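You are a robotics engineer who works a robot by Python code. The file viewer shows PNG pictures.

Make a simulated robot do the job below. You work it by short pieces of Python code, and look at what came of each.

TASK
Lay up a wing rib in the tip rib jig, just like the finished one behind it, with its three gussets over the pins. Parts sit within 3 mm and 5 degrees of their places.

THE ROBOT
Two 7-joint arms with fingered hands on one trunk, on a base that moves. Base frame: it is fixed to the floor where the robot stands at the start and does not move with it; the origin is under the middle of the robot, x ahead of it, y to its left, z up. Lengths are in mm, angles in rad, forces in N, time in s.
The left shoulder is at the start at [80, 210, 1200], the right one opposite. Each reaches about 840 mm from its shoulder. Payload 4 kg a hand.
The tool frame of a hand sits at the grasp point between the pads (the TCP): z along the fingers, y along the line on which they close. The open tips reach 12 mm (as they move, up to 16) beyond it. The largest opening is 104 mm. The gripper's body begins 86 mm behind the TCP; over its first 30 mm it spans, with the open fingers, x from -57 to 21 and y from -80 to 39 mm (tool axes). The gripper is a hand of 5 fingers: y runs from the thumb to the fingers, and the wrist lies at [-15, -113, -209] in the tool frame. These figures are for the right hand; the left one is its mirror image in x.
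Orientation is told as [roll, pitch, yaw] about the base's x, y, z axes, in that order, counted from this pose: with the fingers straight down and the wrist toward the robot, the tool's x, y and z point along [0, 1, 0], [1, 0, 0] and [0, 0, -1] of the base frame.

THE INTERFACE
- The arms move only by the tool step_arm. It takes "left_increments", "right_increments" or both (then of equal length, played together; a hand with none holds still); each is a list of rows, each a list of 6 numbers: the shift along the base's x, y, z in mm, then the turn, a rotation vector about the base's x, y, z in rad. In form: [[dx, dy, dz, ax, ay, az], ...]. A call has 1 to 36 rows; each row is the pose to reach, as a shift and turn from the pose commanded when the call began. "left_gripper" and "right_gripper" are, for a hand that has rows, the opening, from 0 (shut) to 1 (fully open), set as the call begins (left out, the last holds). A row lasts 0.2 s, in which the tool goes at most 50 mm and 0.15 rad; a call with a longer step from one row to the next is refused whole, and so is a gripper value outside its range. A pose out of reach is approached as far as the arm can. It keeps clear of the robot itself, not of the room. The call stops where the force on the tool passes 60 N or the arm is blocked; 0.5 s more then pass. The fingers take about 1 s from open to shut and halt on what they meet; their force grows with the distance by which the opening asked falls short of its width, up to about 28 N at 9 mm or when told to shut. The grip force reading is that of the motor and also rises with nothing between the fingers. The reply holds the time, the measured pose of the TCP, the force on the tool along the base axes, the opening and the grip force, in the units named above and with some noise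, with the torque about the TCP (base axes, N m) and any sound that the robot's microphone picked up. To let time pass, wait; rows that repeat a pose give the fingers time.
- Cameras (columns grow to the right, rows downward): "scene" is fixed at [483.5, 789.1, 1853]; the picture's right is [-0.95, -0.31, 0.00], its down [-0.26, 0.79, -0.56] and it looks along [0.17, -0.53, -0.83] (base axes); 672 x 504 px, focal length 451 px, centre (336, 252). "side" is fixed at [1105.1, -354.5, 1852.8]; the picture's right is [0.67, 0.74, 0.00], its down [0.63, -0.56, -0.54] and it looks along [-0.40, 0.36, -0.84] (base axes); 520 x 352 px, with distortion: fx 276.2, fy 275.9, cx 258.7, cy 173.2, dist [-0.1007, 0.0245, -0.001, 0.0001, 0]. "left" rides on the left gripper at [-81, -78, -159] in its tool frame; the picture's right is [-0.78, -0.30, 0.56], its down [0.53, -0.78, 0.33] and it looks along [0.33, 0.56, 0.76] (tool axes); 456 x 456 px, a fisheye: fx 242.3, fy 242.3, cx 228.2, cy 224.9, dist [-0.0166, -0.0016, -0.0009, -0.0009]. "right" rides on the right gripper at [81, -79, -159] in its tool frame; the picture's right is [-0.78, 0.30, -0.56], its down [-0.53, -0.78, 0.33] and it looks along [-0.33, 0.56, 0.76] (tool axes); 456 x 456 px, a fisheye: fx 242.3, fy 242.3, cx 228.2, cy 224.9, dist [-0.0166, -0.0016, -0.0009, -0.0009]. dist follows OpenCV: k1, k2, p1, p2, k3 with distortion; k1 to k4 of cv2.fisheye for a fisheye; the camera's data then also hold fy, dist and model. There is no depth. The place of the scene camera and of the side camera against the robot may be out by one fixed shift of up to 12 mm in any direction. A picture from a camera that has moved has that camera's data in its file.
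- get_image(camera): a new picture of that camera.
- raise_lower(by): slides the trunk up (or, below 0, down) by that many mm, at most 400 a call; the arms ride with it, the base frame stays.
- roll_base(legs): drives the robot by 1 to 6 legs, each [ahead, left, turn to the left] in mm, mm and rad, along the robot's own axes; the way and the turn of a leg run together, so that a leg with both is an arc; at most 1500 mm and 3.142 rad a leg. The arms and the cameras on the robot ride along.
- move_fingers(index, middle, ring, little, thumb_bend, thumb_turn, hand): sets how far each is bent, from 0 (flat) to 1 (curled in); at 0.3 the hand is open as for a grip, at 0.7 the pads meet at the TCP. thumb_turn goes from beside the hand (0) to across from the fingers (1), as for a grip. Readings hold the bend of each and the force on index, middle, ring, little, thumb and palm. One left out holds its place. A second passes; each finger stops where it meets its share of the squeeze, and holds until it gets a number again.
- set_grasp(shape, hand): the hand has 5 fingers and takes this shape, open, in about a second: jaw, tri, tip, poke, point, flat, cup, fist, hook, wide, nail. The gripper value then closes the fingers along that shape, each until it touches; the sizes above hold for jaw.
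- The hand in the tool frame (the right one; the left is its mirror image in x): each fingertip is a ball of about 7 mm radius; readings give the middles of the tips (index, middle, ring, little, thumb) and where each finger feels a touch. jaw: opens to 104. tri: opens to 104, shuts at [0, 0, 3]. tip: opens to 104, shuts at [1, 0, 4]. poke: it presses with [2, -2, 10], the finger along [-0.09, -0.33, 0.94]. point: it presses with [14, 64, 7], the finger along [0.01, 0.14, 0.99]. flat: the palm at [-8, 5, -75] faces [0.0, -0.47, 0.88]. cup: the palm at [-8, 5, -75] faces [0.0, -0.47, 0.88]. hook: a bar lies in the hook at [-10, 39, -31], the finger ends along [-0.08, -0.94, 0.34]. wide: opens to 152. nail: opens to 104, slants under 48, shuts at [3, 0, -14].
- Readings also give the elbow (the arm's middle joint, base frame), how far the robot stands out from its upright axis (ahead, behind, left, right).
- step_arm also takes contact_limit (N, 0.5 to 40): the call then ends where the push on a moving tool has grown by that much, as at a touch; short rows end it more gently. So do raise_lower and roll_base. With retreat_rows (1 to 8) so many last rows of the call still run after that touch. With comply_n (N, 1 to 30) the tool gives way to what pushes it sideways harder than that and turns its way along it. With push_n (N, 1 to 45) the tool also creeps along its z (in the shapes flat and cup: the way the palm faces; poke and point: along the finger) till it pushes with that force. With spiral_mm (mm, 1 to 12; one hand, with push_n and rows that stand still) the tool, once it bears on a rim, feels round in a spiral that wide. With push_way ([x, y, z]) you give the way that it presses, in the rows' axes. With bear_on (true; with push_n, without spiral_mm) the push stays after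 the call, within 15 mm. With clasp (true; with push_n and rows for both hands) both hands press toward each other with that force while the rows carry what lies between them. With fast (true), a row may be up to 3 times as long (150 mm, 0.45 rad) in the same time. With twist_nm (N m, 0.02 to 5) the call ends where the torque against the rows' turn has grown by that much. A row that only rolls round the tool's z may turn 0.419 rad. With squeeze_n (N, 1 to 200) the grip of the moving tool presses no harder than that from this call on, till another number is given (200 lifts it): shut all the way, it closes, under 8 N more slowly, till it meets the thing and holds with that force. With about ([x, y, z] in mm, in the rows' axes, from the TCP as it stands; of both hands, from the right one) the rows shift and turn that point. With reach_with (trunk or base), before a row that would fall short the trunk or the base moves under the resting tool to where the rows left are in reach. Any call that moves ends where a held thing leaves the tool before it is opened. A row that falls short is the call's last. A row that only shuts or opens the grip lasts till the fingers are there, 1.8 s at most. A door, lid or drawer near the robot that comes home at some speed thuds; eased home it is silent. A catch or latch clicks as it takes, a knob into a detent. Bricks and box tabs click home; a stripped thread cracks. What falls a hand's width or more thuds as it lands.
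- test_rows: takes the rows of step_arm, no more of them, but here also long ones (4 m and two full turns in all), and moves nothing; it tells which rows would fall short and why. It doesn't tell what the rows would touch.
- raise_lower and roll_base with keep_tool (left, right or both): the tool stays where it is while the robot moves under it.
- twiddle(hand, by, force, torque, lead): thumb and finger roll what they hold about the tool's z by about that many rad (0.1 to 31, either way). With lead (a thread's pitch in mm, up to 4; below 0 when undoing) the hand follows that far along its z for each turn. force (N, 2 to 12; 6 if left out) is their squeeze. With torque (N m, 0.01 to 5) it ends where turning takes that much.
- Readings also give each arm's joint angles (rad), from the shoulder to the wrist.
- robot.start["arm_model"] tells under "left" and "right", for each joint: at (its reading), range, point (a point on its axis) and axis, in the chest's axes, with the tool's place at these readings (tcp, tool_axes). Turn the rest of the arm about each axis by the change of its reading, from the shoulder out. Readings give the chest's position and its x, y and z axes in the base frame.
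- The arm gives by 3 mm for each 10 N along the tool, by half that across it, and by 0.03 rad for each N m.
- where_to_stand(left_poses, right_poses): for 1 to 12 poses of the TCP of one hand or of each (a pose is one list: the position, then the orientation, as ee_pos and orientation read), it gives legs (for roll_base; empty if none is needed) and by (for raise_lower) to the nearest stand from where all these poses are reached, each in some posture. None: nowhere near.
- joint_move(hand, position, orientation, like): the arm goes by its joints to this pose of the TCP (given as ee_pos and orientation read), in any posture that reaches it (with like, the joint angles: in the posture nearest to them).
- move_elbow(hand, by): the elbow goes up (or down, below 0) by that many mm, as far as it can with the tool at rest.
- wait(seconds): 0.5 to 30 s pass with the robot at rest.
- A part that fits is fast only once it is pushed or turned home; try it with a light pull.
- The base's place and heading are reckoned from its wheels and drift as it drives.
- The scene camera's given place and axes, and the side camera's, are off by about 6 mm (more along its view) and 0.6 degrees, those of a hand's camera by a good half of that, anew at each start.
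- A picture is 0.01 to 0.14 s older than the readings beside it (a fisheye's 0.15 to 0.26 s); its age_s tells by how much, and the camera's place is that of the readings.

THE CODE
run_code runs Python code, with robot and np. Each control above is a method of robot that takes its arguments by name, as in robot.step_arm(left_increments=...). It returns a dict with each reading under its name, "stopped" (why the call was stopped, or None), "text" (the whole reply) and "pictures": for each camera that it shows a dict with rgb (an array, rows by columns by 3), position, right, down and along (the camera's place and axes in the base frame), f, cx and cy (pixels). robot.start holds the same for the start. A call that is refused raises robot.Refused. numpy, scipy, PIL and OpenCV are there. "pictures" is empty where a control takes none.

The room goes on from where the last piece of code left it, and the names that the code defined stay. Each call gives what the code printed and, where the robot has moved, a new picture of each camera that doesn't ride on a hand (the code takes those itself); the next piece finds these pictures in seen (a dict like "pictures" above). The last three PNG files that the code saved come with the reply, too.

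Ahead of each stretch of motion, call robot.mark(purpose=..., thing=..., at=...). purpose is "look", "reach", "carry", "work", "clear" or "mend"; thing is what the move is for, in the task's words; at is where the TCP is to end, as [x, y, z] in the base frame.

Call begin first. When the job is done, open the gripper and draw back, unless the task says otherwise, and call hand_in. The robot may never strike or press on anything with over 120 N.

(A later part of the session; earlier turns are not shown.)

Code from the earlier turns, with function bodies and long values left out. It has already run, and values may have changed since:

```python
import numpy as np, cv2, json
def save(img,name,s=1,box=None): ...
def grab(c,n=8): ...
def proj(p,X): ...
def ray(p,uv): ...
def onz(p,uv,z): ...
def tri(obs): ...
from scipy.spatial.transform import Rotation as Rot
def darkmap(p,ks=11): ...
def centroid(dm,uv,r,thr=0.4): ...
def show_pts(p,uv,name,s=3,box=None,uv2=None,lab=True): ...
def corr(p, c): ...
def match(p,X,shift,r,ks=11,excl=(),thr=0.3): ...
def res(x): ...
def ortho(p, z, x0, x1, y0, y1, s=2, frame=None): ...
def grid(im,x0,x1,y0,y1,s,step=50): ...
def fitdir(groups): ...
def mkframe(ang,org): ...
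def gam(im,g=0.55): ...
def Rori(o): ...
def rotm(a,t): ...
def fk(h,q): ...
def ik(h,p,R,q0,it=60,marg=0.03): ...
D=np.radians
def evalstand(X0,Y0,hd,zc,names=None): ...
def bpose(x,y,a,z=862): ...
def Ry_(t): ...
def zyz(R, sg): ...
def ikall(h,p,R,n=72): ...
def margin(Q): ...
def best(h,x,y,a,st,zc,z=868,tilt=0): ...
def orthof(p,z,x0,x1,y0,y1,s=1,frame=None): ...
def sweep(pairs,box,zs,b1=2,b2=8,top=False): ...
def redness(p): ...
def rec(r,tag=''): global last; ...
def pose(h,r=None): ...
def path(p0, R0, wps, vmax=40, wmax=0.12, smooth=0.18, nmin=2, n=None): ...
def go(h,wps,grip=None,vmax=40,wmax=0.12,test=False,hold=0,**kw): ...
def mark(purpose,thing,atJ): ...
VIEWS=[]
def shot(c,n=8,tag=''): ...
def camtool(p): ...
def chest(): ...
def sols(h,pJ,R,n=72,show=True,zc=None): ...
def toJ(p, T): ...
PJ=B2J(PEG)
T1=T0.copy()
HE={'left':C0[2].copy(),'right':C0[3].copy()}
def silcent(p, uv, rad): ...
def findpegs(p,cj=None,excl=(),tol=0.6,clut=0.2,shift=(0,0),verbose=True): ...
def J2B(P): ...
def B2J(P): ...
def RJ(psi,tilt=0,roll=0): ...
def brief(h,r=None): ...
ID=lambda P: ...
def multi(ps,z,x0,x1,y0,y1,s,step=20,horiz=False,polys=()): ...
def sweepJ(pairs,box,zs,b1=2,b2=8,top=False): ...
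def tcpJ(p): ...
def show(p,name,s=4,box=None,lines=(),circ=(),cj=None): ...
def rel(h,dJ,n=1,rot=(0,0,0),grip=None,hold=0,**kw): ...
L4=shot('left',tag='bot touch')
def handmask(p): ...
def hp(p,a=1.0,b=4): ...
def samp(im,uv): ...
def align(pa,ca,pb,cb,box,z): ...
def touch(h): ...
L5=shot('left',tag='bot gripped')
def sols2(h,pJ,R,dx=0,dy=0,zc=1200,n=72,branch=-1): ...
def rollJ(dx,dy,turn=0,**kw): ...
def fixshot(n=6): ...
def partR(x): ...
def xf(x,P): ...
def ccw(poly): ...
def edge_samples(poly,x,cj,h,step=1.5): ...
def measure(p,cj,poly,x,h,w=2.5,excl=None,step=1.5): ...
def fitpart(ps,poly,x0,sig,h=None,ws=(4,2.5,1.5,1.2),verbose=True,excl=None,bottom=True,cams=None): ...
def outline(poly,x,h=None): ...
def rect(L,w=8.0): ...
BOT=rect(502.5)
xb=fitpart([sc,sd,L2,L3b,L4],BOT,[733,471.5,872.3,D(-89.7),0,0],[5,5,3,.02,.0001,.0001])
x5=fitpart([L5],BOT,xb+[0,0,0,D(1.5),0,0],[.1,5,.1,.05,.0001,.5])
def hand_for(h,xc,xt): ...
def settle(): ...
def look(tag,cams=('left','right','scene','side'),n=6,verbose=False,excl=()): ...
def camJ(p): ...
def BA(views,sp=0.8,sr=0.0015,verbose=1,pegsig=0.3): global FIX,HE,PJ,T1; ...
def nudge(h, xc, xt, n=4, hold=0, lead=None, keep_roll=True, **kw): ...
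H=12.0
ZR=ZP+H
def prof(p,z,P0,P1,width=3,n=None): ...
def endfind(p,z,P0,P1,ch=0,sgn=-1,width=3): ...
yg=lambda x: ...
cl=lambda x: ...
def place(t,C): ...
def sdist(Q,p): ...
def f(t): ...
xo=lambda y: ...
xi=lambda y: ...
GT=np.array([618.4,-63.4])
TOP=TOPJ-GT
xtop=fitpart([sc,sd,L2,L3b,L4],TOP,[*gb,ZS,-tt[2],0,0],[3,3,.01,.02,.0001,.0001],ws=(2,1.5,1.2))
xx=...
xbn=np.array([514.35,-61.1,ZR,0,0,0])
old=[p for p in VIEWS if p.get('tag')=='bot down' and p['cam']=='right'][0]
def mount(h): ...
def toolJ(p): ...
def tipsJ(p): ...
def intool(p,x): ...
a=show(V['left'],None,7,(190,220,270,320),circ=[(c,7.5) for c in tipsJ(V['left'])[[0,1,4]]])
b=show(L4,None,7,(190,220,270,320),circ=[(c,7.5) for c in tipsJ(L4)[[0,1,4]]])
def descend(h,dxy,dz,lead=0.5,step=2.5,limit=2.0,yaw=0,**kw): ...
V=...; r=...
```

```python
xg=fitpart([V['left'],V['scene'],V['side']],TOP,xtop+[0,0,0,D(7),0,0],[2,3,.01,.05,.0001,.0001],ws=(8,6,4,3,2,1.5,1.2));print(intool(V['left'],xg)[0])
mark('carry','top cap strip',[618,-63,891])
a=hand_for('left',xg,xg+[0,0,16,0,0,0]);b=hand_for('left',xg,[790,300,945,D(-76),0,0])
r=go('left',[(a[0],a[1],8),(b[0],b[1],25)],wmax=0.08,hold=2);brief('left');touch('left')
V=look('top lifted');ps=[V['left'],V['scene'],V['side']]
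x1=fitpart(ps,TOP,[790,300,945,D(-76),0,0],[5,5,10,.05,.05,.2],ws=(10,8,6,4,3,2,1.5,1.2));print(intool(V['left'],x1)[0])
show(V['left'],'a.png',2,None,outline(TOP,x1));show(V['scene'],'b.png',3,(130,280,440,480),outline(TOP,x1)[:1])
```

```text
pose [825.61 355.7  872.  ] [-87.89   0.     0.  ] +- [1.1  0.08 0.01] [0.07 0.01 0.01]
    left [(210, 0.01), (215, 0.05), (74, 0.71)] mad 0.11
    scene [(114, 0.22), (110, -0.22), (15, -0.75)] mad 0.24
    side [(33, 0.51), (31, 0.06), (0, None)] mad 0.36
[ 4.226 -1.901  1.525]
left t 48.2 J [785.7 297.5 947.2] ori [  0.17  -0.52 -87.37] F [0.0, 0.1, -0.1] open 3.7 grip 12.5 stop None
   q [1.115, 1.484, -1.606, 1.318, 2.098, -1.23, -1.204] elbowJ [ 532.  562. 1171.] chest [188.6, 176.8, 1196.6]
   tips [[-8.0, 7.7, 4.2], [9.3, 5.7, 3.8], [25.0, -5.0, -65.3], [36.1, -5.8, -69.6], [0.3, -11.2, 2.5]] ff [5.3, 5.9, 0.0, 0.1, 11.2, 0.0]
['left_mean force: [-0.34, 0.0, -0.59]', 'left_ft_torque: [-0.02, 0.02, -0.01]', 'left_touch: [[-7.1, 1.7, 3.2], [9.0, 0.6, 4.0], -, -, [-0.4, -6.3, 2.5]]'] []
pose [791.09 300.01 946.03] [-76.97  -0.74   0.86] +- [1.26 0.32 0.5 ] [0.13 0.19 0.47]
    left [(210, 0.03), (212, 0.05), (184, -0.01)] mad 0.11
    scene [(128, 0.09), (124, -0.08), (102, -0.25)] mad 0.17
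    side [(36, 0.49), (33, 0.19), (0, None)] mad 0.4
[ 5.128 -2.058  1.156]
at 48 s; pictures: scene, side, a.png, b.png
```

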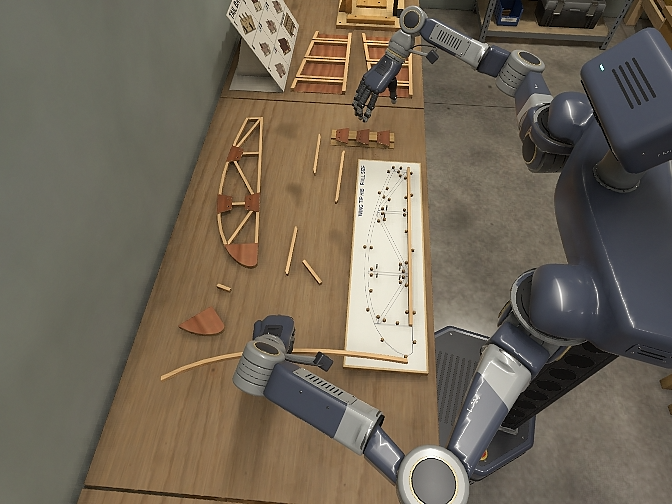

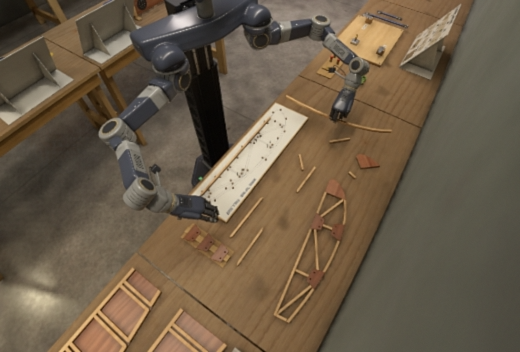

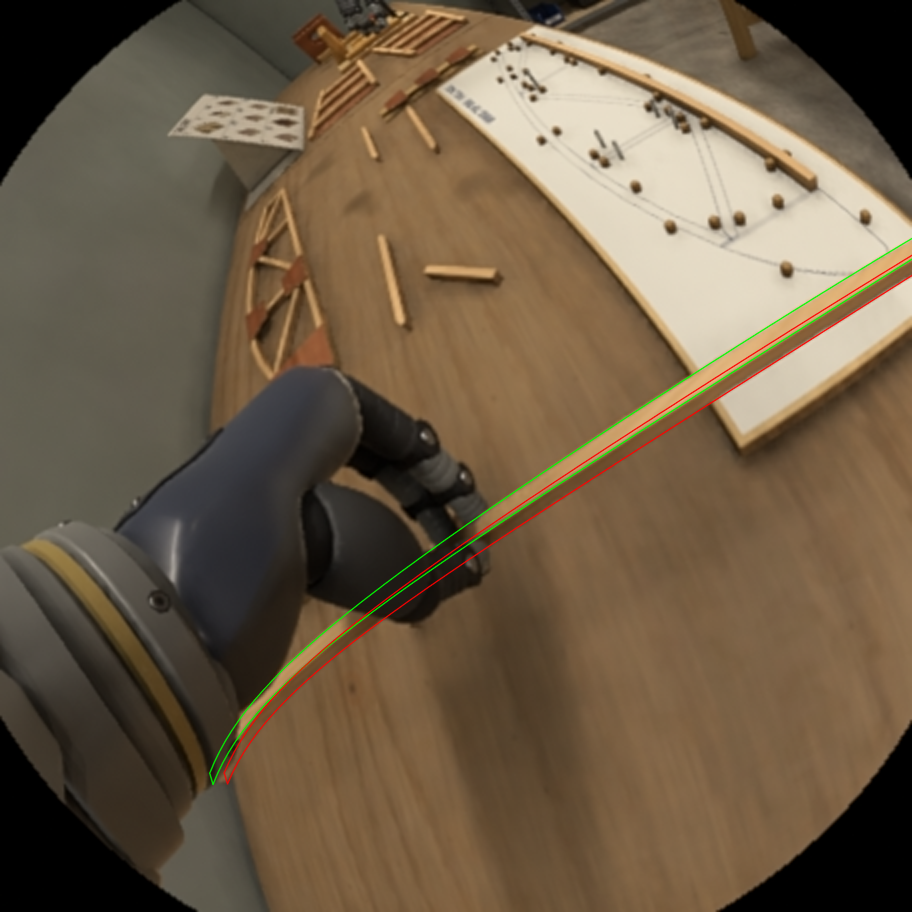

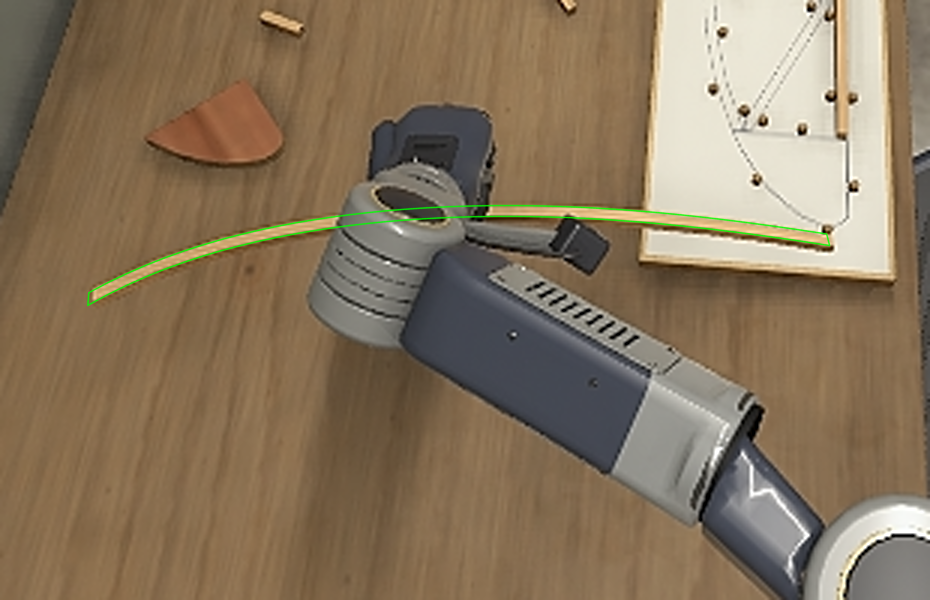

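```python
a=hand_for('left',x1,[630,-40,942,D(-6),0,0]);b=hand_for('left',x1,[*GT,904,0,0,0]);c=hand_for('left',x1,[*GT,922,0,0,0])
wp=[a,(c[0],c[1],20),(b[0],b[1],14)]
t=go('left',wp,test=True,wmax=0.1)
if 'every row' in t['text']:
    r=go('left',wp,wmax=0.1,hold=2);brief('left');touch('left')
    V=look('top hover jig',verbose=True);ps=list(V.values())
    x2=fitpart(ps,TOP,[*GT,904,0,0,0],[5,5,10,.05,.05,.2],ws=(6,4,3,2,1.5,1.2));print(intool(V['left'],x2)[0])
    show(V['left'],'a.png',3,(130,80,456,400),outline(TOP,x2));show(V['right'],'b.png',6,(50,10,150,240),outline(TOP,x2)[:1])
```

```text
18 every row is in reach
left fingertips at the last pose, as now bent (base frame): [[624.0, 67.0, 899.0], [622.0, 84.0, 900.0], [609.0, 97.0, 969.0], [607.0, 109.0, 974.0], [605.0, 73.0, 900.0]]
left t 53.0 J [619.5 -68.2 905.1] ori [  0.97  -0.74 -10.42] F [-0.7, 0.1, -0.3] open 3.7 grip 11.5 stop None
   q [-0.141, 1.506, -1.808, 1.583, 0.862, -1.534, 1.887] elbowJ [ 643.  224. 1183.] chest [188.5, 174.4, 1196.9]
   tips [[-8.1, 6.2, 4.2], [9.3, 5.7, 3.8], [25.2, -4.4, -65.7], [36.6, -5.8, -71.0], [1.7, -10.8, 2.8]] ff [5.4, 6.1, 0.0, 0.1, 11.4, 0.1]
['left_mean force: [0.16, -0.18, -0.24]', 'left_ft_torque: [0.01, 0.03, -0.01]', 'left_touch: [[-7.8, 1.7, 3.1], [8.9, 2.0, 4.0], -, -, [-0.1, -5.4, 2.9]]'] []
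left top hover jig pegs [11 14 15 19 26 34 35 38 39 40 41] rms 0.16 c [ 0.882 -0.695 -0.916  0.    -0.003 -0.001]
right top hover jig pegs [ 1  3  6  9 11 15 18 19 20 31 34 35 39] rms 0.15 c [-0.287  0.28   0.065 -0.002 -0.001  0.001]
pose [618.26 -65.71 903.97] [-2.43 -0.58  0.08] +- [0.22 0.97 0.41] [0.09 0.13 0.78]
    left [(180, 0.12), (203, 0.08), (1, 1.08)] mad 0.16
    right [(86, 0.12), (95, 0.14), (1, -0.13)] mad 0.4
    scene [(27, 0.02), (26, -0.28), (2, -0.45)] mad 0.25
    side [(38, 0.3), (46, 0.16), (0, None)] mad 0.25
[ 2.642 -1.576  1.667]
at 53 s; pictures: scene, side, a.png, b.png
```

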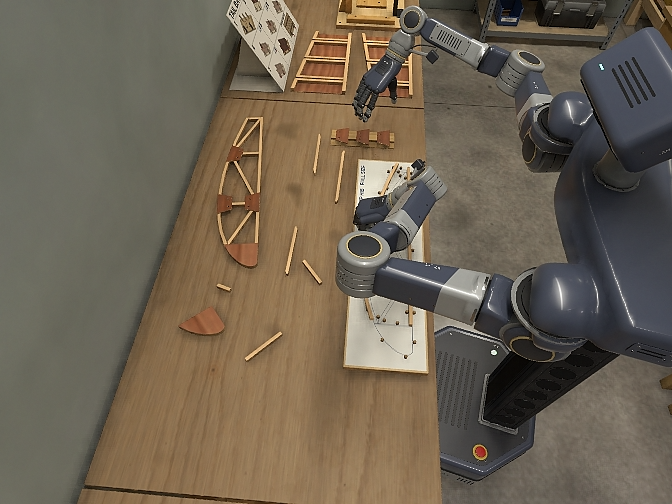

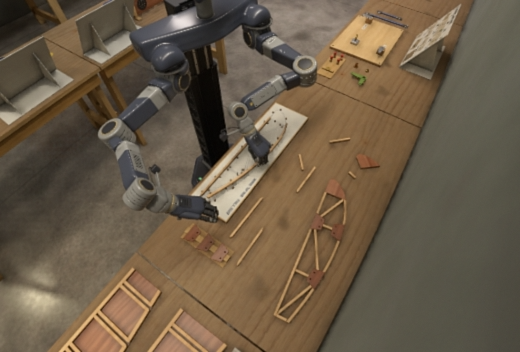

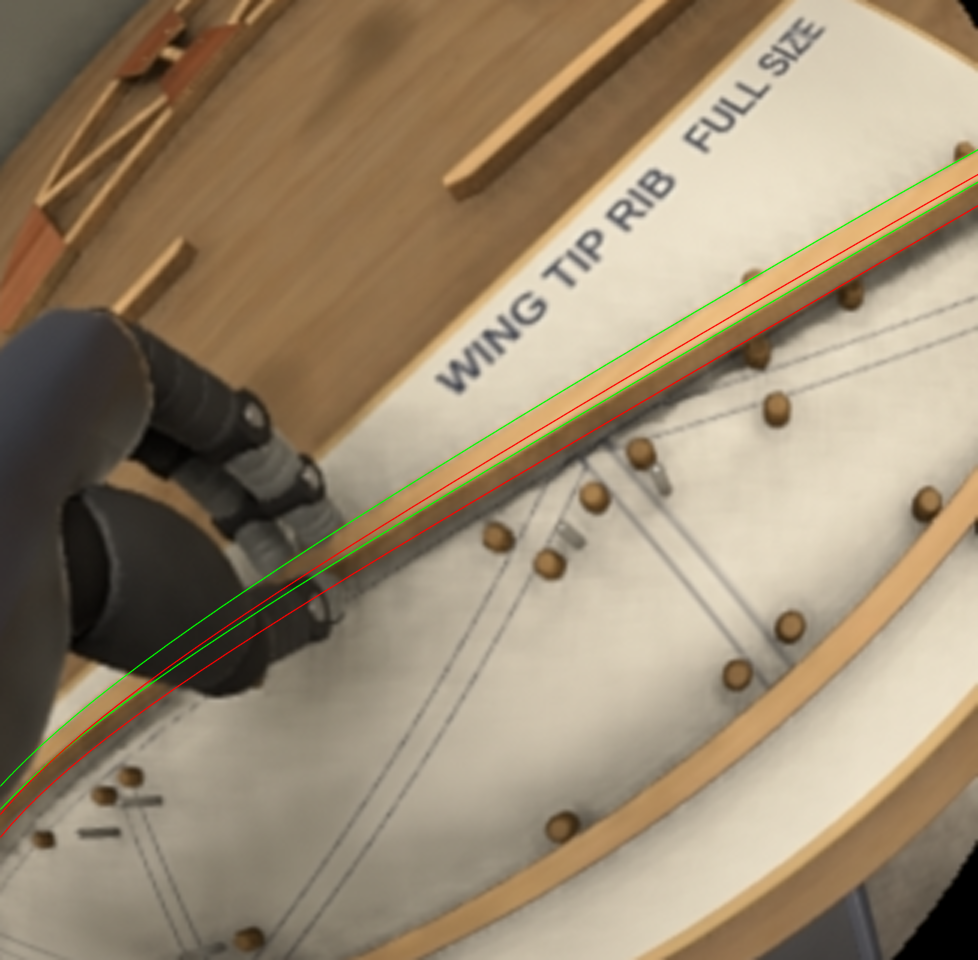

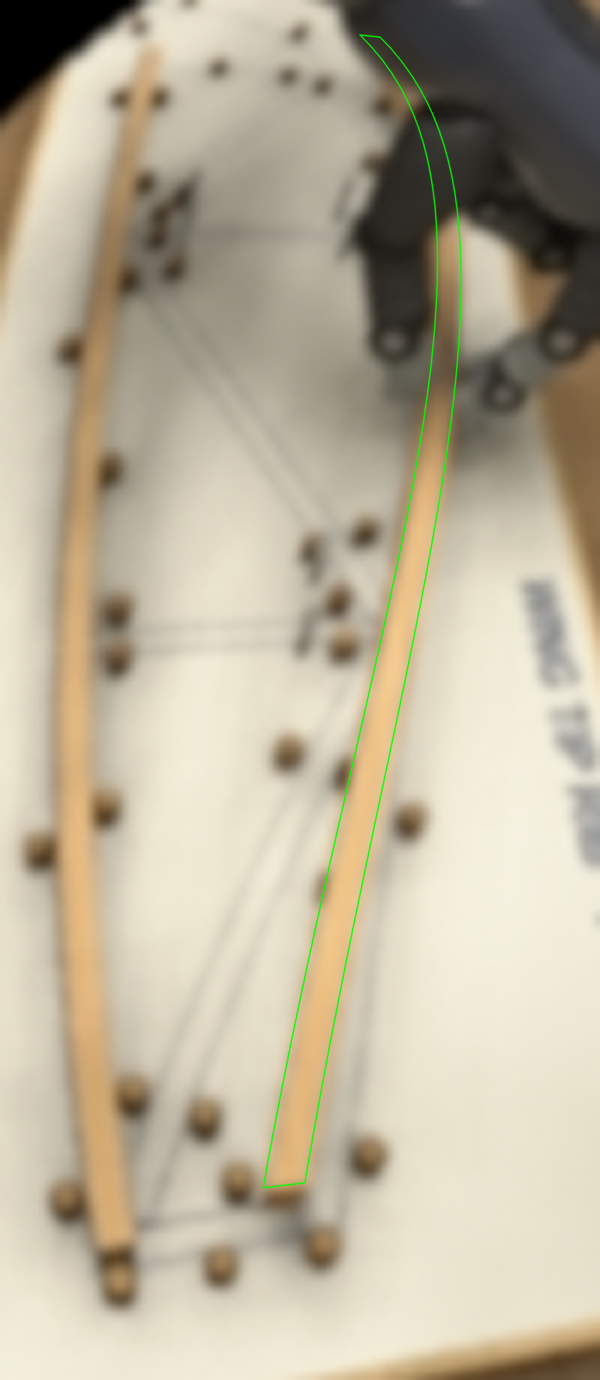

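```python
def endoff(p,x,P0,P1,**kw):
    a,b=xf(x,[[*P0,0],[*P1,0]]);e,g=endfind(p,(a[2]+b[2])/2,a[:2],b[:2],**kw);return ((np.r_[e,(a[2]+b[2])/2]-x[:3])@partR(x))[:2].round(2),g
tailc=(TOP[0]+TOP[-1])/2;nosec=(TOP[40]+TOP[41])/2;print(tailc,nosec)
e=endoff(V['right'],x2,tailc+[2.6,8],tailc-[1.6,5]);print(e)
x2[1]+=np.clip(e[0][1]-tailc[1],-2,2)
r=nudge('left',x2,[*GT,899.5,0,0,0],4,hold=2,lead=0.75,keep_roll=False);brief('left')
V=look('top low jig',verbose=True);ps=list(V.values())
x3=fitpart(ps,TOP,[*GT,899.5,0,0,0],[5,5,10,.05,.05,.2],ws=(4,3,2,1.5,1.2));print(intool(V['left'],x3)[0])
print(endoff(V['right'],x3,tailc+[2.6,8],tailc-[1.6,5]),endoff(V['scene'],x3,nosec+[3.5,-8],nosec+[-2.2,5]))
show(V['left'],'a.png',3,(130,80,456,400),outline(TOP,x3)[:1]);show(V['right'],'b.png',6,(50,10,150,240),outline(TOP,x3)[:1])
```

```text
[ -58.802 -249.2  ] [-24.143 253.4  ]
(array([ -59.12, -250.24]), np.float64(32.9))
left t 54.3 J [620.  -64.8 900.4] ori [ 1.6  -0.86 -7.73] F [0.0, -0.5, 0.2] open 3.7 grip 11.5 stop None
   q [-0.157, 1.494, -1.81, 1.564, 0.866, -1.566, 1.916] elbowJ [ 638.  224. 1181.] chest [188.5, 174.4, 1196.9]
   tips [[-8.1, 6.2, 4.2], [9.3, 5.7, 3.8], [25.2, -4.4, -65.7], [36.6, -5.8, -71.0], [1.7, -10.8, 2.8]] ff [5.3, 6.1, 0.0, 0.1, 11.3, 0.0]
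left top low jig pegs [11 15 17 18 35 38 40 41] rms 0.12 c [ 0.201  0.178  0.874 -0.001 -0.002 -0.002]
right top low jig pegs [ 1  4  6 11 15 18 19 35] rms 0.12 c [-0.429  0.174 -0.039 -0.002 -0.001  0.001]
pose [619.25 -61.03 898.77] [ 0.61  0.44 -0.97] +- [0.2  0.72 0.41] [0.09 0.13 0.84]
    left [(173, 0.13), (201, 0.08), (2, 0.45)] mad 0.17
    right [(86, 0.04), (94, -0.08), (1, 0.12)] mad 0.16
    scene [(38, -0.27), (28, -0.03), (0, None)] mad 0.2
    side [(36, -0.38), (44, -0.35), (0, None)] mad 0.45
[ 3.497 -1.628  1.622]
(array([ -58.97, -249.77]), np.float64(27.1)) (array([-23.77, 252.55]), np.float64(25.8))
at 54 s; pictures: scene, side, a.png, b.png
```

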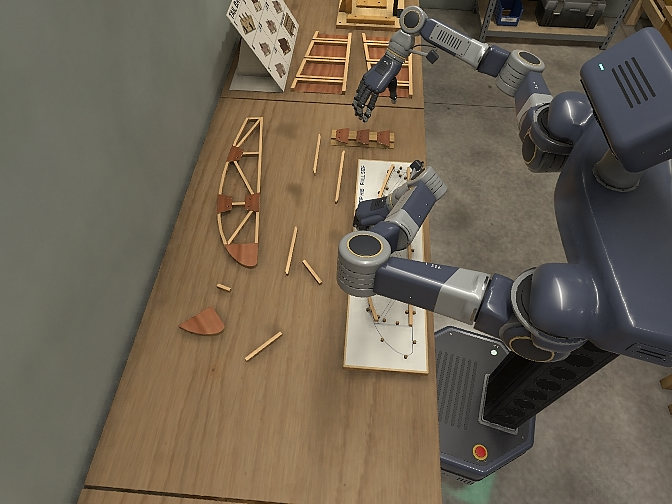

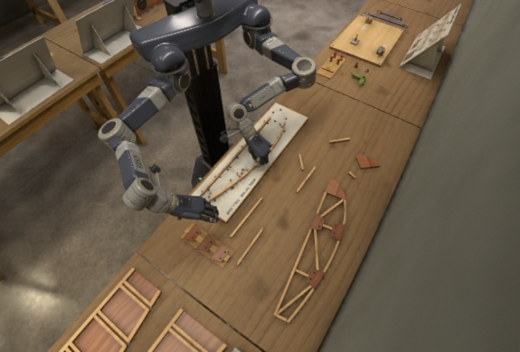

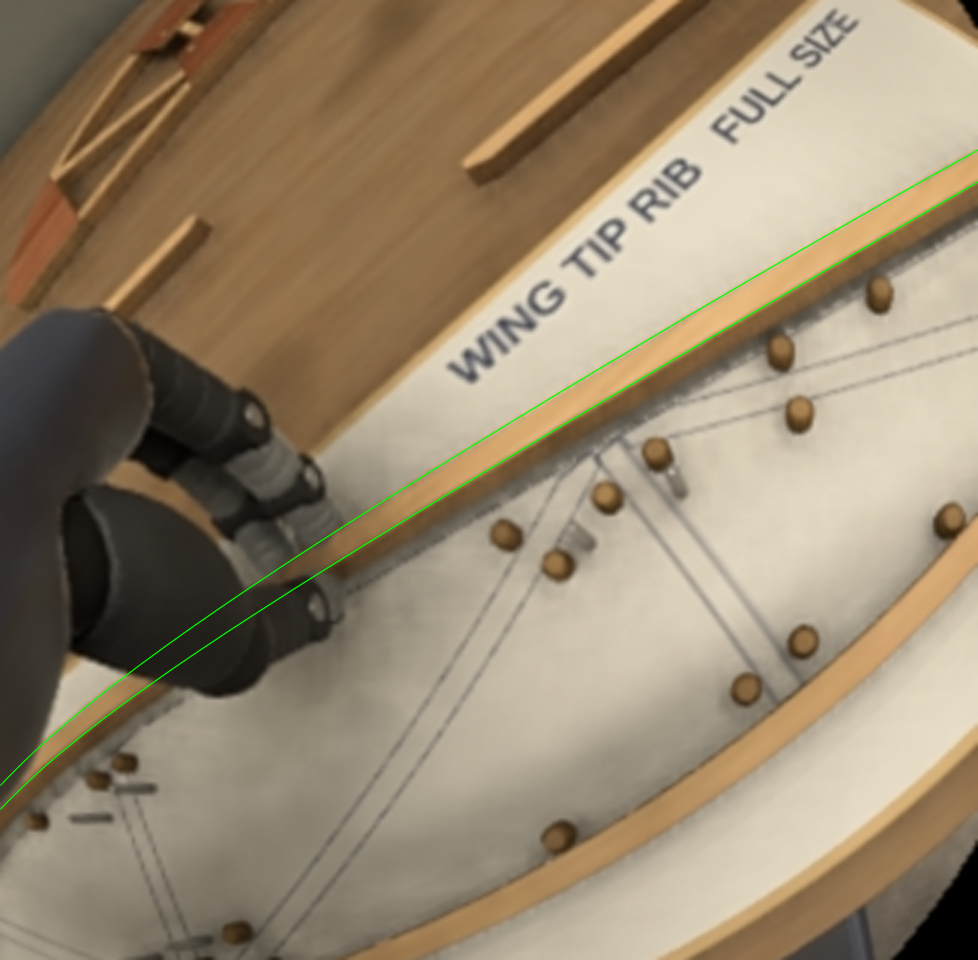

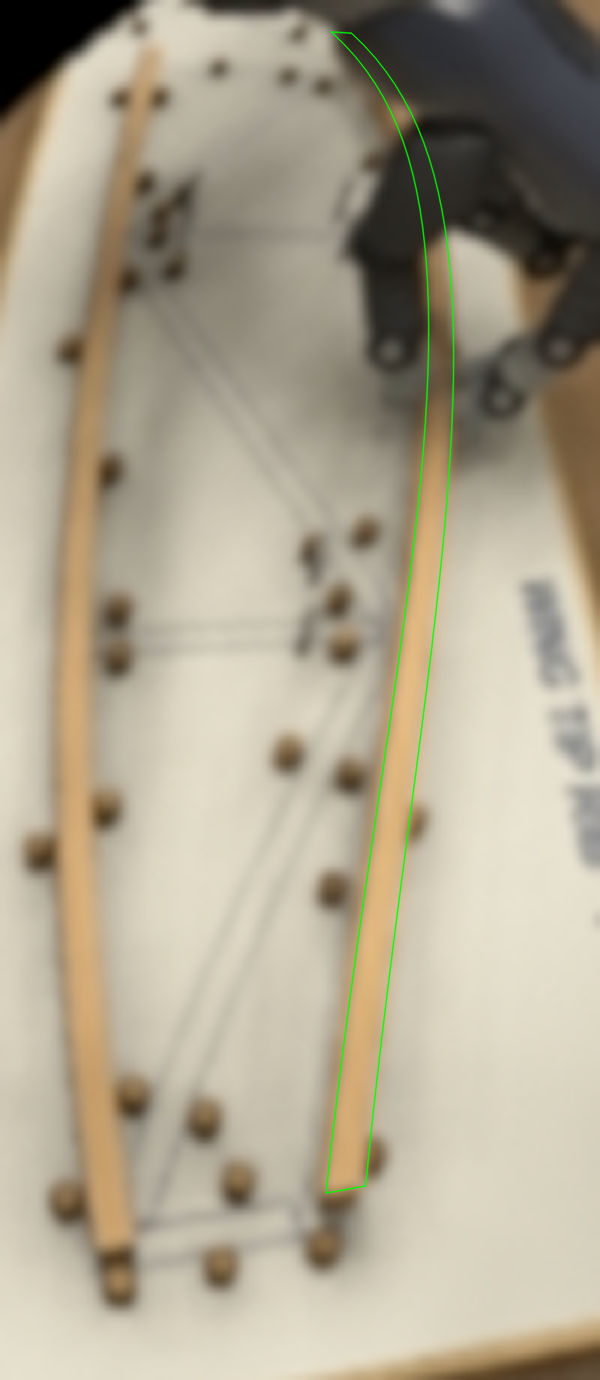

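```python
def place_rows(h,xc,xt,nside=2,step=1.6,**kw):
    xc=np.array(xc,float);xt=np.array(xt,float);p,R=pose(h);pj=B2J(p);Rz=Rot.from_euler('z',T1[3]).as_matrix();rows=[]
    n=int(np.ceil(abs(xt[2]-xc[2])/step));xs=[]
    for i in range(nside):
        x=xc+(xt-xc)*(i+1)/nside;x[2]=xc[2];xs.append(x)
    for i in range(n):
        x=xt.copy();x[2]=xc[2]+(xt[2]-xc[2])*(i+1)/n;xs.append(x)
    for x in xs:
        dR=partR(x)@partR(xc).T;d=dR@(pj-xc[:3])+x[:3]-pj;rows.append(np.r_[Rz@d,Rz@Rot.from_matrix(dR).as_rotvec()])
    return rec(robot.step_arm(**{h+'_increments':np.round(rows,5).tolist()},**kw))
x3[1]-=0.6;x3[5]*=0.5;x3[3]*=0.85
r=place_rows('left',x3,[*GT,ZR-2.5,0,0,0],contact_limit=2.5);brief('left');touch('left')
V=look('top down',verbose=True);ps=list(V.values())
x4=fitpart(ps,TOP,[*GT,891,0,0,0],[5,5,10,.05,.05,.2],ws=(4,3,2,1.5,1.2));print(intool(V['left'],x4)[0])
print(endoff(V['right'],x4,tailc+[2.6,8],tailc-[1.6,5]),endoff(V['scene'],x4,nosec+[3.5,-8],nosec+[-2.2,5]))
xn=np.array([*GT,ZR,0,0,0])
show(V['left'],'a.png',3,(130,80,456,400),outline(TOP,xn));show(V['right'],'b.png',6,(50,10,150,240),outline(TOP,xn)[:1])
```

```text
left t 56.6 J [618.4 -67.7 892.7] ori [ 1.49 -0.4  -8.13] F [0.3, 0.9, -0.6] open 3.4 grip 11.9 stop stopped in row 9 (left hand): the force on the tool changed by as much as was asked; the commanded pose now lies on the row's line, as far along as the tool got
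   q [-0.162, 1.494, -1.824, 1.555, 0.874, -1.545, 1.915] elbowJ [ 636.  221. 1176.] chest [189.6, 175.3, 1193.5]
   tips [[-8.0, 6.9, 4.1], [9.3, 5.7, 3.8], [25.2, -4.4, -65.7], [36.6, -5.8, -71.0], [0.2, -11.2, 3.9]] ff [5.7, 6.3, 0.0, 0.0, 11.2, 0.0]
['left_ft_torque: [-0.01, 0.03, 0.02]', 'left_touch: [[-7.6, 2.4, 3.0], [8.3, 2.1, 3.7], -, -, [-0.1, -6.4, 3.2]]'] []
left top down pegs [11 14 15 17 18 19 35 38 40 41] rms 0.17 c [ 0.234  0.066  1.178 -0.002 -0.002 -0.   ]
right top down pegs [ 1  4  6 11 14 15 19 20 35] rms 0.12 c [-0.619  0.526  0.194 -0.002 -0.001  0.001]
pose [618.07 -63.1  891.61] [ 0.28 -0.19  2.27] +- [0.21 0.88 0.39] [0.09 0.11 0.68]
    left [(183, 0.11), (210, 0.06), (34, 0.65)] mad 0.15
    right [(84, 0.07), (92, -0.02), (3, 0.21)] mad 0.15
    scene [(36, -0.08), (30, 0.0), (0, None)] mad 0.17
    side [(30, 0.09), (45, -0.25), (0, None)] mad 0.31
[ 3.7   -1.755  0.839]
(array([ -59.03, -249.96]), np.float64(27.0)) (array([-23.73, 252.45]), np.float64(46.5))
at 57 s; pictures: scene, side, a.png, b.png
```

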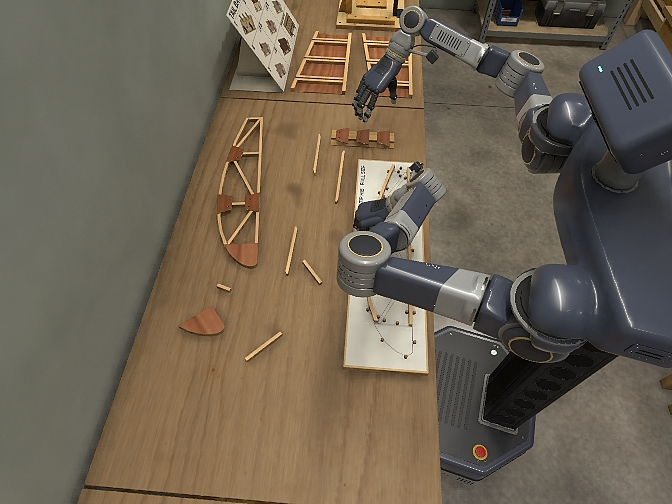

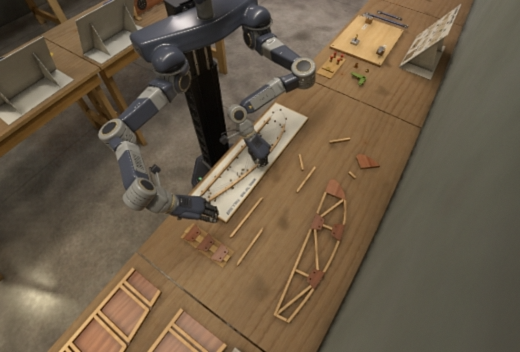

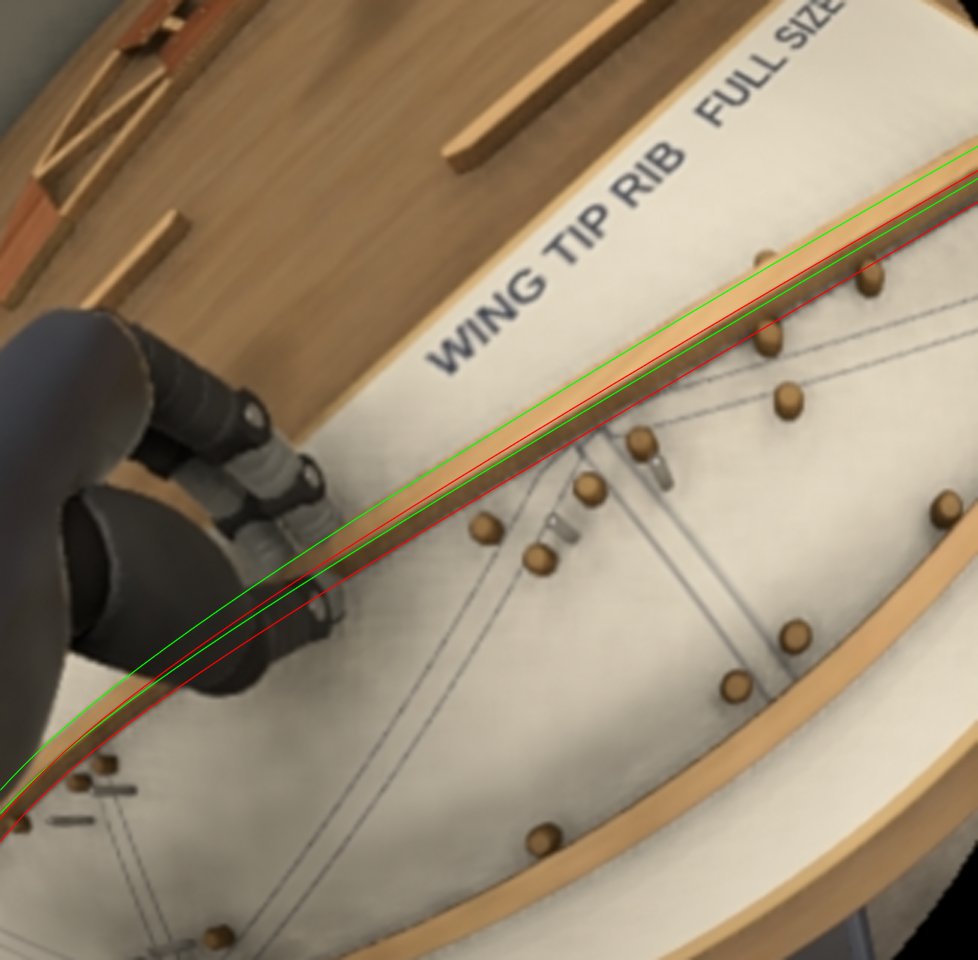

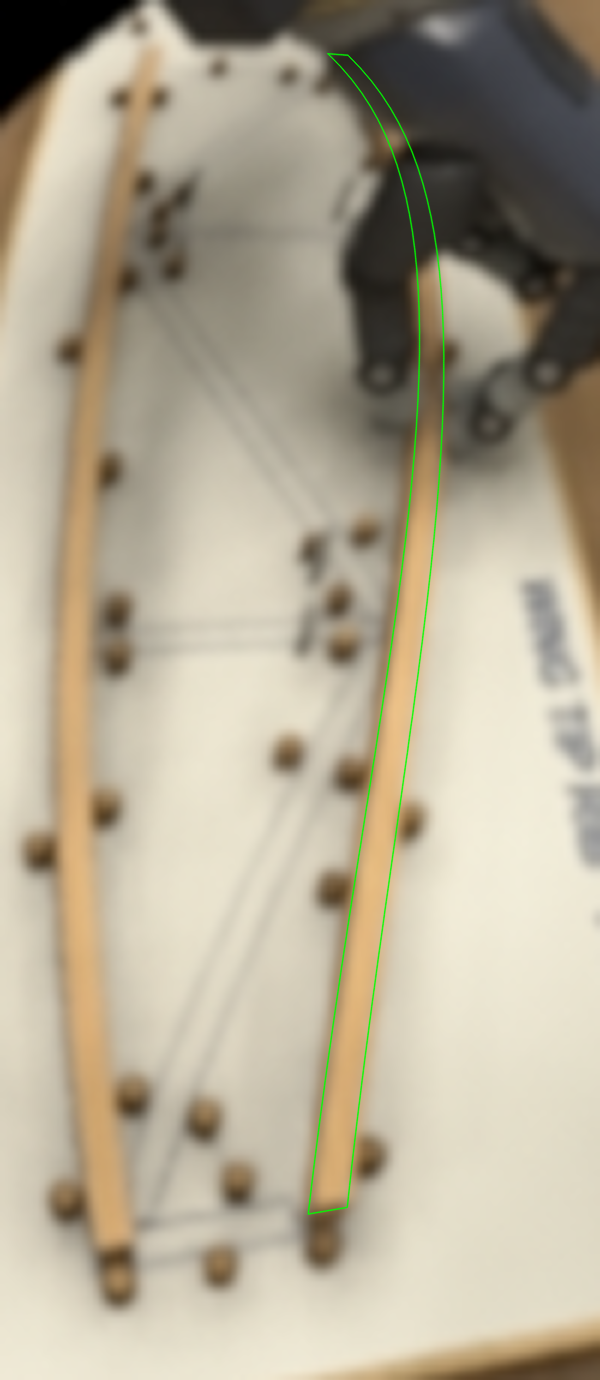

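```python
mark('clear','top cap strip',[618,-67,930])
r=rel('left',[0,0,0.3],1,hold=4,grip=0.2);brief('left');touch('left')
V=look('top released',verbose=True);ps=list(V.values())
x4=fitpart(ps,TOP,[*GT,891,0,0,0],[5,5,10,.05,.05,.2],ws=(3,2,1.5,1.2))
x4=fitpart(ps,TOP,[*GT,ZR,0,0,0],[5,5,.01,.05,.0001,.0001],ws=(3,2,1.5,1.2))
print(endoff(V['right'],x4,tailc+[2.6,8],tailc-[1.6,5]),endoff(V['scene'],x4,nosec+[3.5,-8],nosec+[-2.2,5]))
show(V['left'],'a.png',3,(130,80,456,400),outline(TOP,xn));show(V['right'],'b.png',12,(55,150,130,235),outline(TOP,xn)[:1])
```

```text
left t 58.6 J [619.2 -66.3 893.6] ori [ 1.66 -0.4  -8.19] F [-0.3, 0.1, 0.0] open 21.3 grip 0.1 stop None
   q [-0.161, 1.494, -1.822, 1.559, 0.873, -1.546, 1.916] elbowJ [ 638.  219. 1178.] chest [189.5, 175.1, 1193.5]
   tips [[-9.2, 16.5, 3.8], [8.9, 18.0, 4.2], [24.9, -6.5, -55.1], [35.7, -8.8, -61.6], [0.5, -17.8, 2.8]] ff [0.0, 0.0, 0.1, 0.1, 0.0, 0.0]
['left_mean force: [0.24, -0.01, 0.09]', 'left_ft_torque: [0.01, 0.0, -0.02]'] []
left top released pegs [11 14 15 18 19 35 38 40 41] rms 0.17 c [-0.49   1.052  0.293 -0.001 -0.001  0.001]
right top released pegs [ 1  4  6 11 14 15 19 20 35] rms 0.09 c [-0.532  0.366  0.023 -0.002 -0.001  0.001]
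pose [618.27 -63.09 891.19] [ 0.24 -0.18  2.59] +- [0.19 0.85 0.36] [0.09 0.11 0.64]
    left [(193, 0.11), (212, 0.09), (51, 0.37)] mad 0.14
    right [(84, 0.07), (95, -0.05), (2, 0.58)] mad 0.15
    scene [(36, -0.09), (31, 0.01), (0, None)] mad 0.16
    side [(31, 0.11), (46, -0.31), (0, None)] mad 0.37
pose [619.14 -61.23 890.1 ] [ 0.57 -0.    0.  ] +- [0.09 0.68 0.01] [0.05 0.01 0.01]
    left [(192, 0.11), (214, -0.09), (28, 0.28)] mad 0.18
    right [(81, -0.47), (91, 0.53), (2, -0.22)] mad 0.5
    scene [(34, -0.21), (29, 0.21), (0, None)] mad 0.23
    side [(37, -0.25), (42, -0.68), (0, None)] mad 0.65
(array([ -58.97, -249.77]), np.float64(22.5)) (array([-22.81, 250.35]), np.float64(48.1))
at 59 s; pictures: scene, side, a.png, b.png
```

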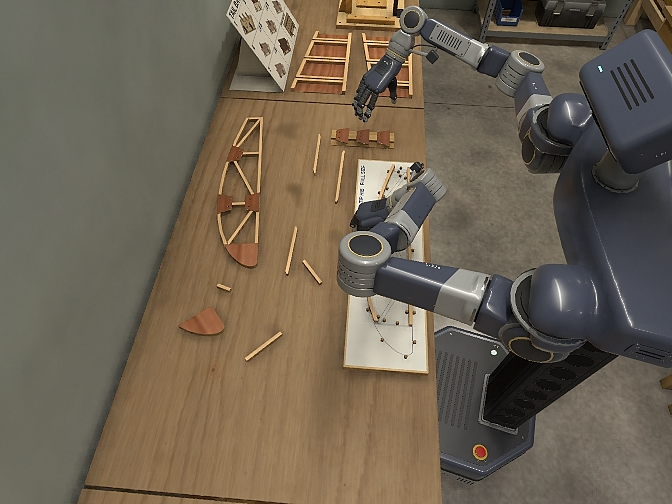

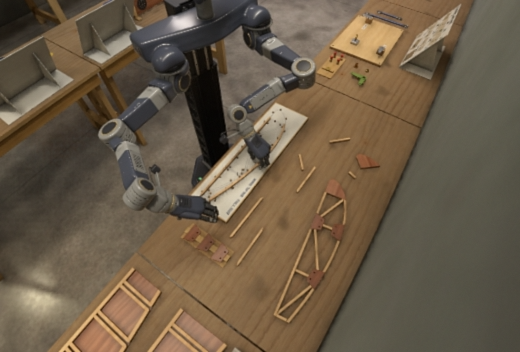

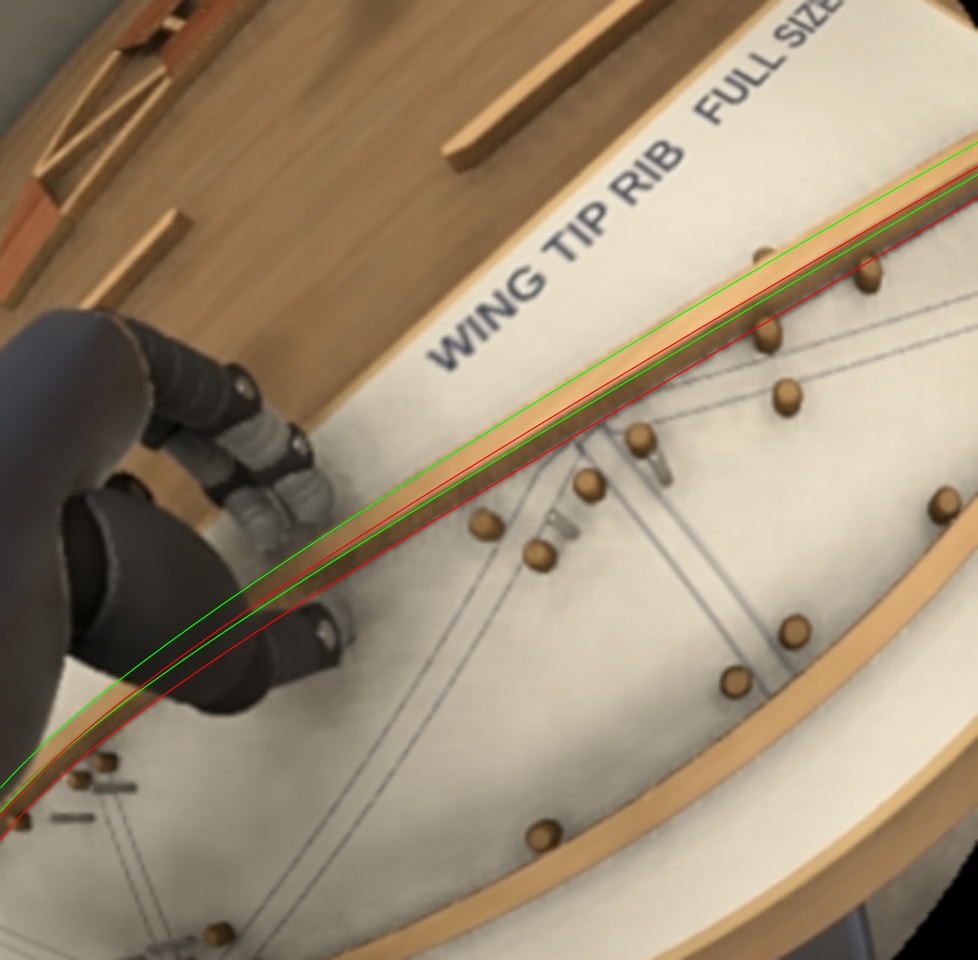

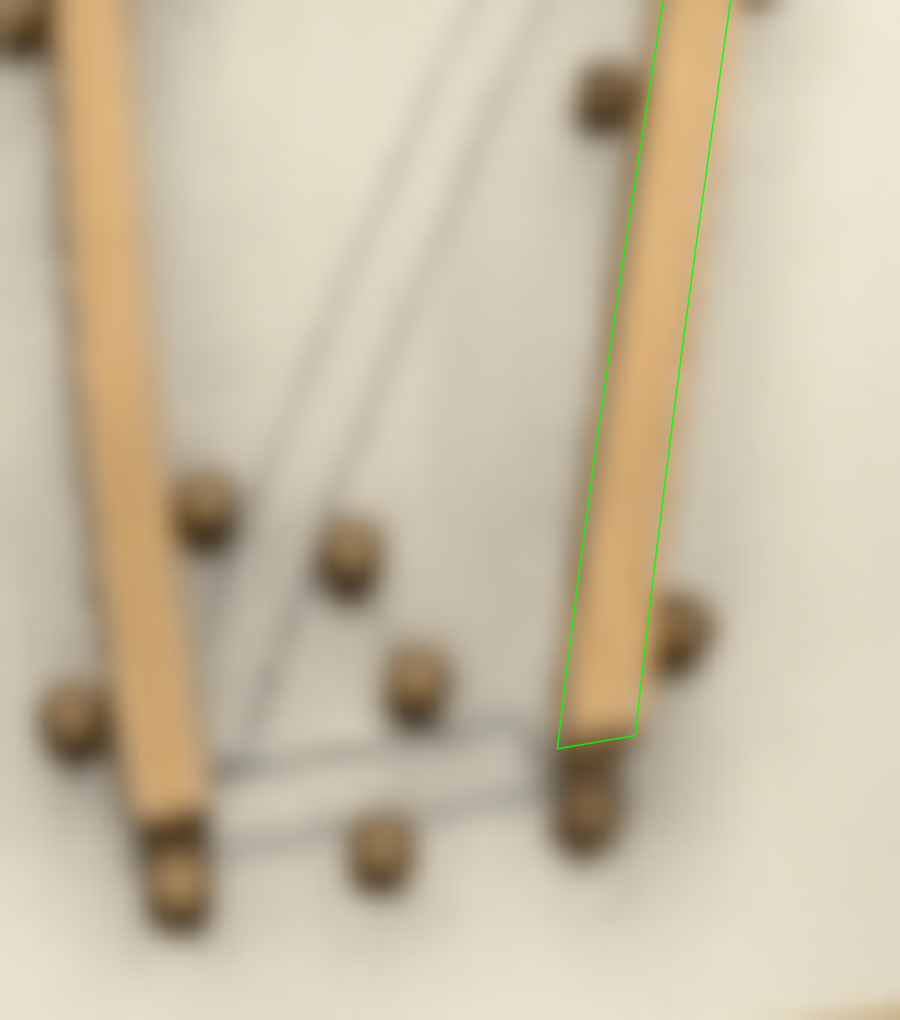

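```python
x4=fitpart(ps,TOP,[*GT,891,0,0,0],[5,5,10,.05,.05,.2],ws=(3,2,1.5,1.2))
P3=xf(x4,np.c_[TOP,np.zeros(len(TOP))]);print(P3[[0,1,7,20,30,40]].round(1))
Q=xf(x4,np.c_[TOP,np.full(len(TOP),-H)])
def pdist(pt,poly):
    a=poly;b=np.roll(poly,-1,0);t=np.clip(((pt-a)*(b-a)).sum(1)/((b-a)**2).sum(1),0,1);d=np.linalg.norm(a+(b-a)*t[:,None]-pt,axis=1);return d.min()
print({i:round(pdist(PJ[i,:2],Q[:,:2])-3.5,2) for i in (0,3,8,9,10,21,22,32,33)})
prev=[p for p in VIEWS if p.get('tag')=='top hover' and p['cam']=='right'][0]
save(np.hstack([multi([prev],884,540,590,-328,-285,12,10),multi([V['right']],884,540,590,-328,-285,12,10)]),'a.png')
save(V['scene']['rgb'],'b.png',20,(380,158,420,195))
save(V['left']['rgb'],'c.png',10,(350,115,456,210))
```

```text
pose [618.27 -63.09 891.19] [ 0.24 -0.18  2.59] +- [0.19 0.85 0.36] [0.09 0.11 0.64]
    left [(193, 0.11), (212, 0.09), (51, 0.37)] mad 0.14
    right [(84, 0.07), (95, -0.05), (2, 0.58)] mad 0.15
    scene [(36, -0.09), (31, 0.01), (0, None)] mad 0.16
    side [(31, 0.11), (46, -0.31), (0, None)] mad 0.37
[[ 564.8 -312.5  894.4]
 [ 568.7 -299.9  894.2]
 [ 590.9 -224.4  893. ]
 [ 622.6  -61.   891. ]
 [ 626.3   64.7  890.4]
 [ 597.5  190.2  891.3]]
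{0: np.float64(0.89), 3: np.float64(0.43), 8: np.float64(0.72), 9: np.float64(0.84), 10: np.float64(0.9), 21: np.float64(1.57), 22: np.float64(-0.05), 32: np.float64(-0.58), 33: np.float64(2.31)}
at 59 s; pictures: a.png, b.png, c.png
```

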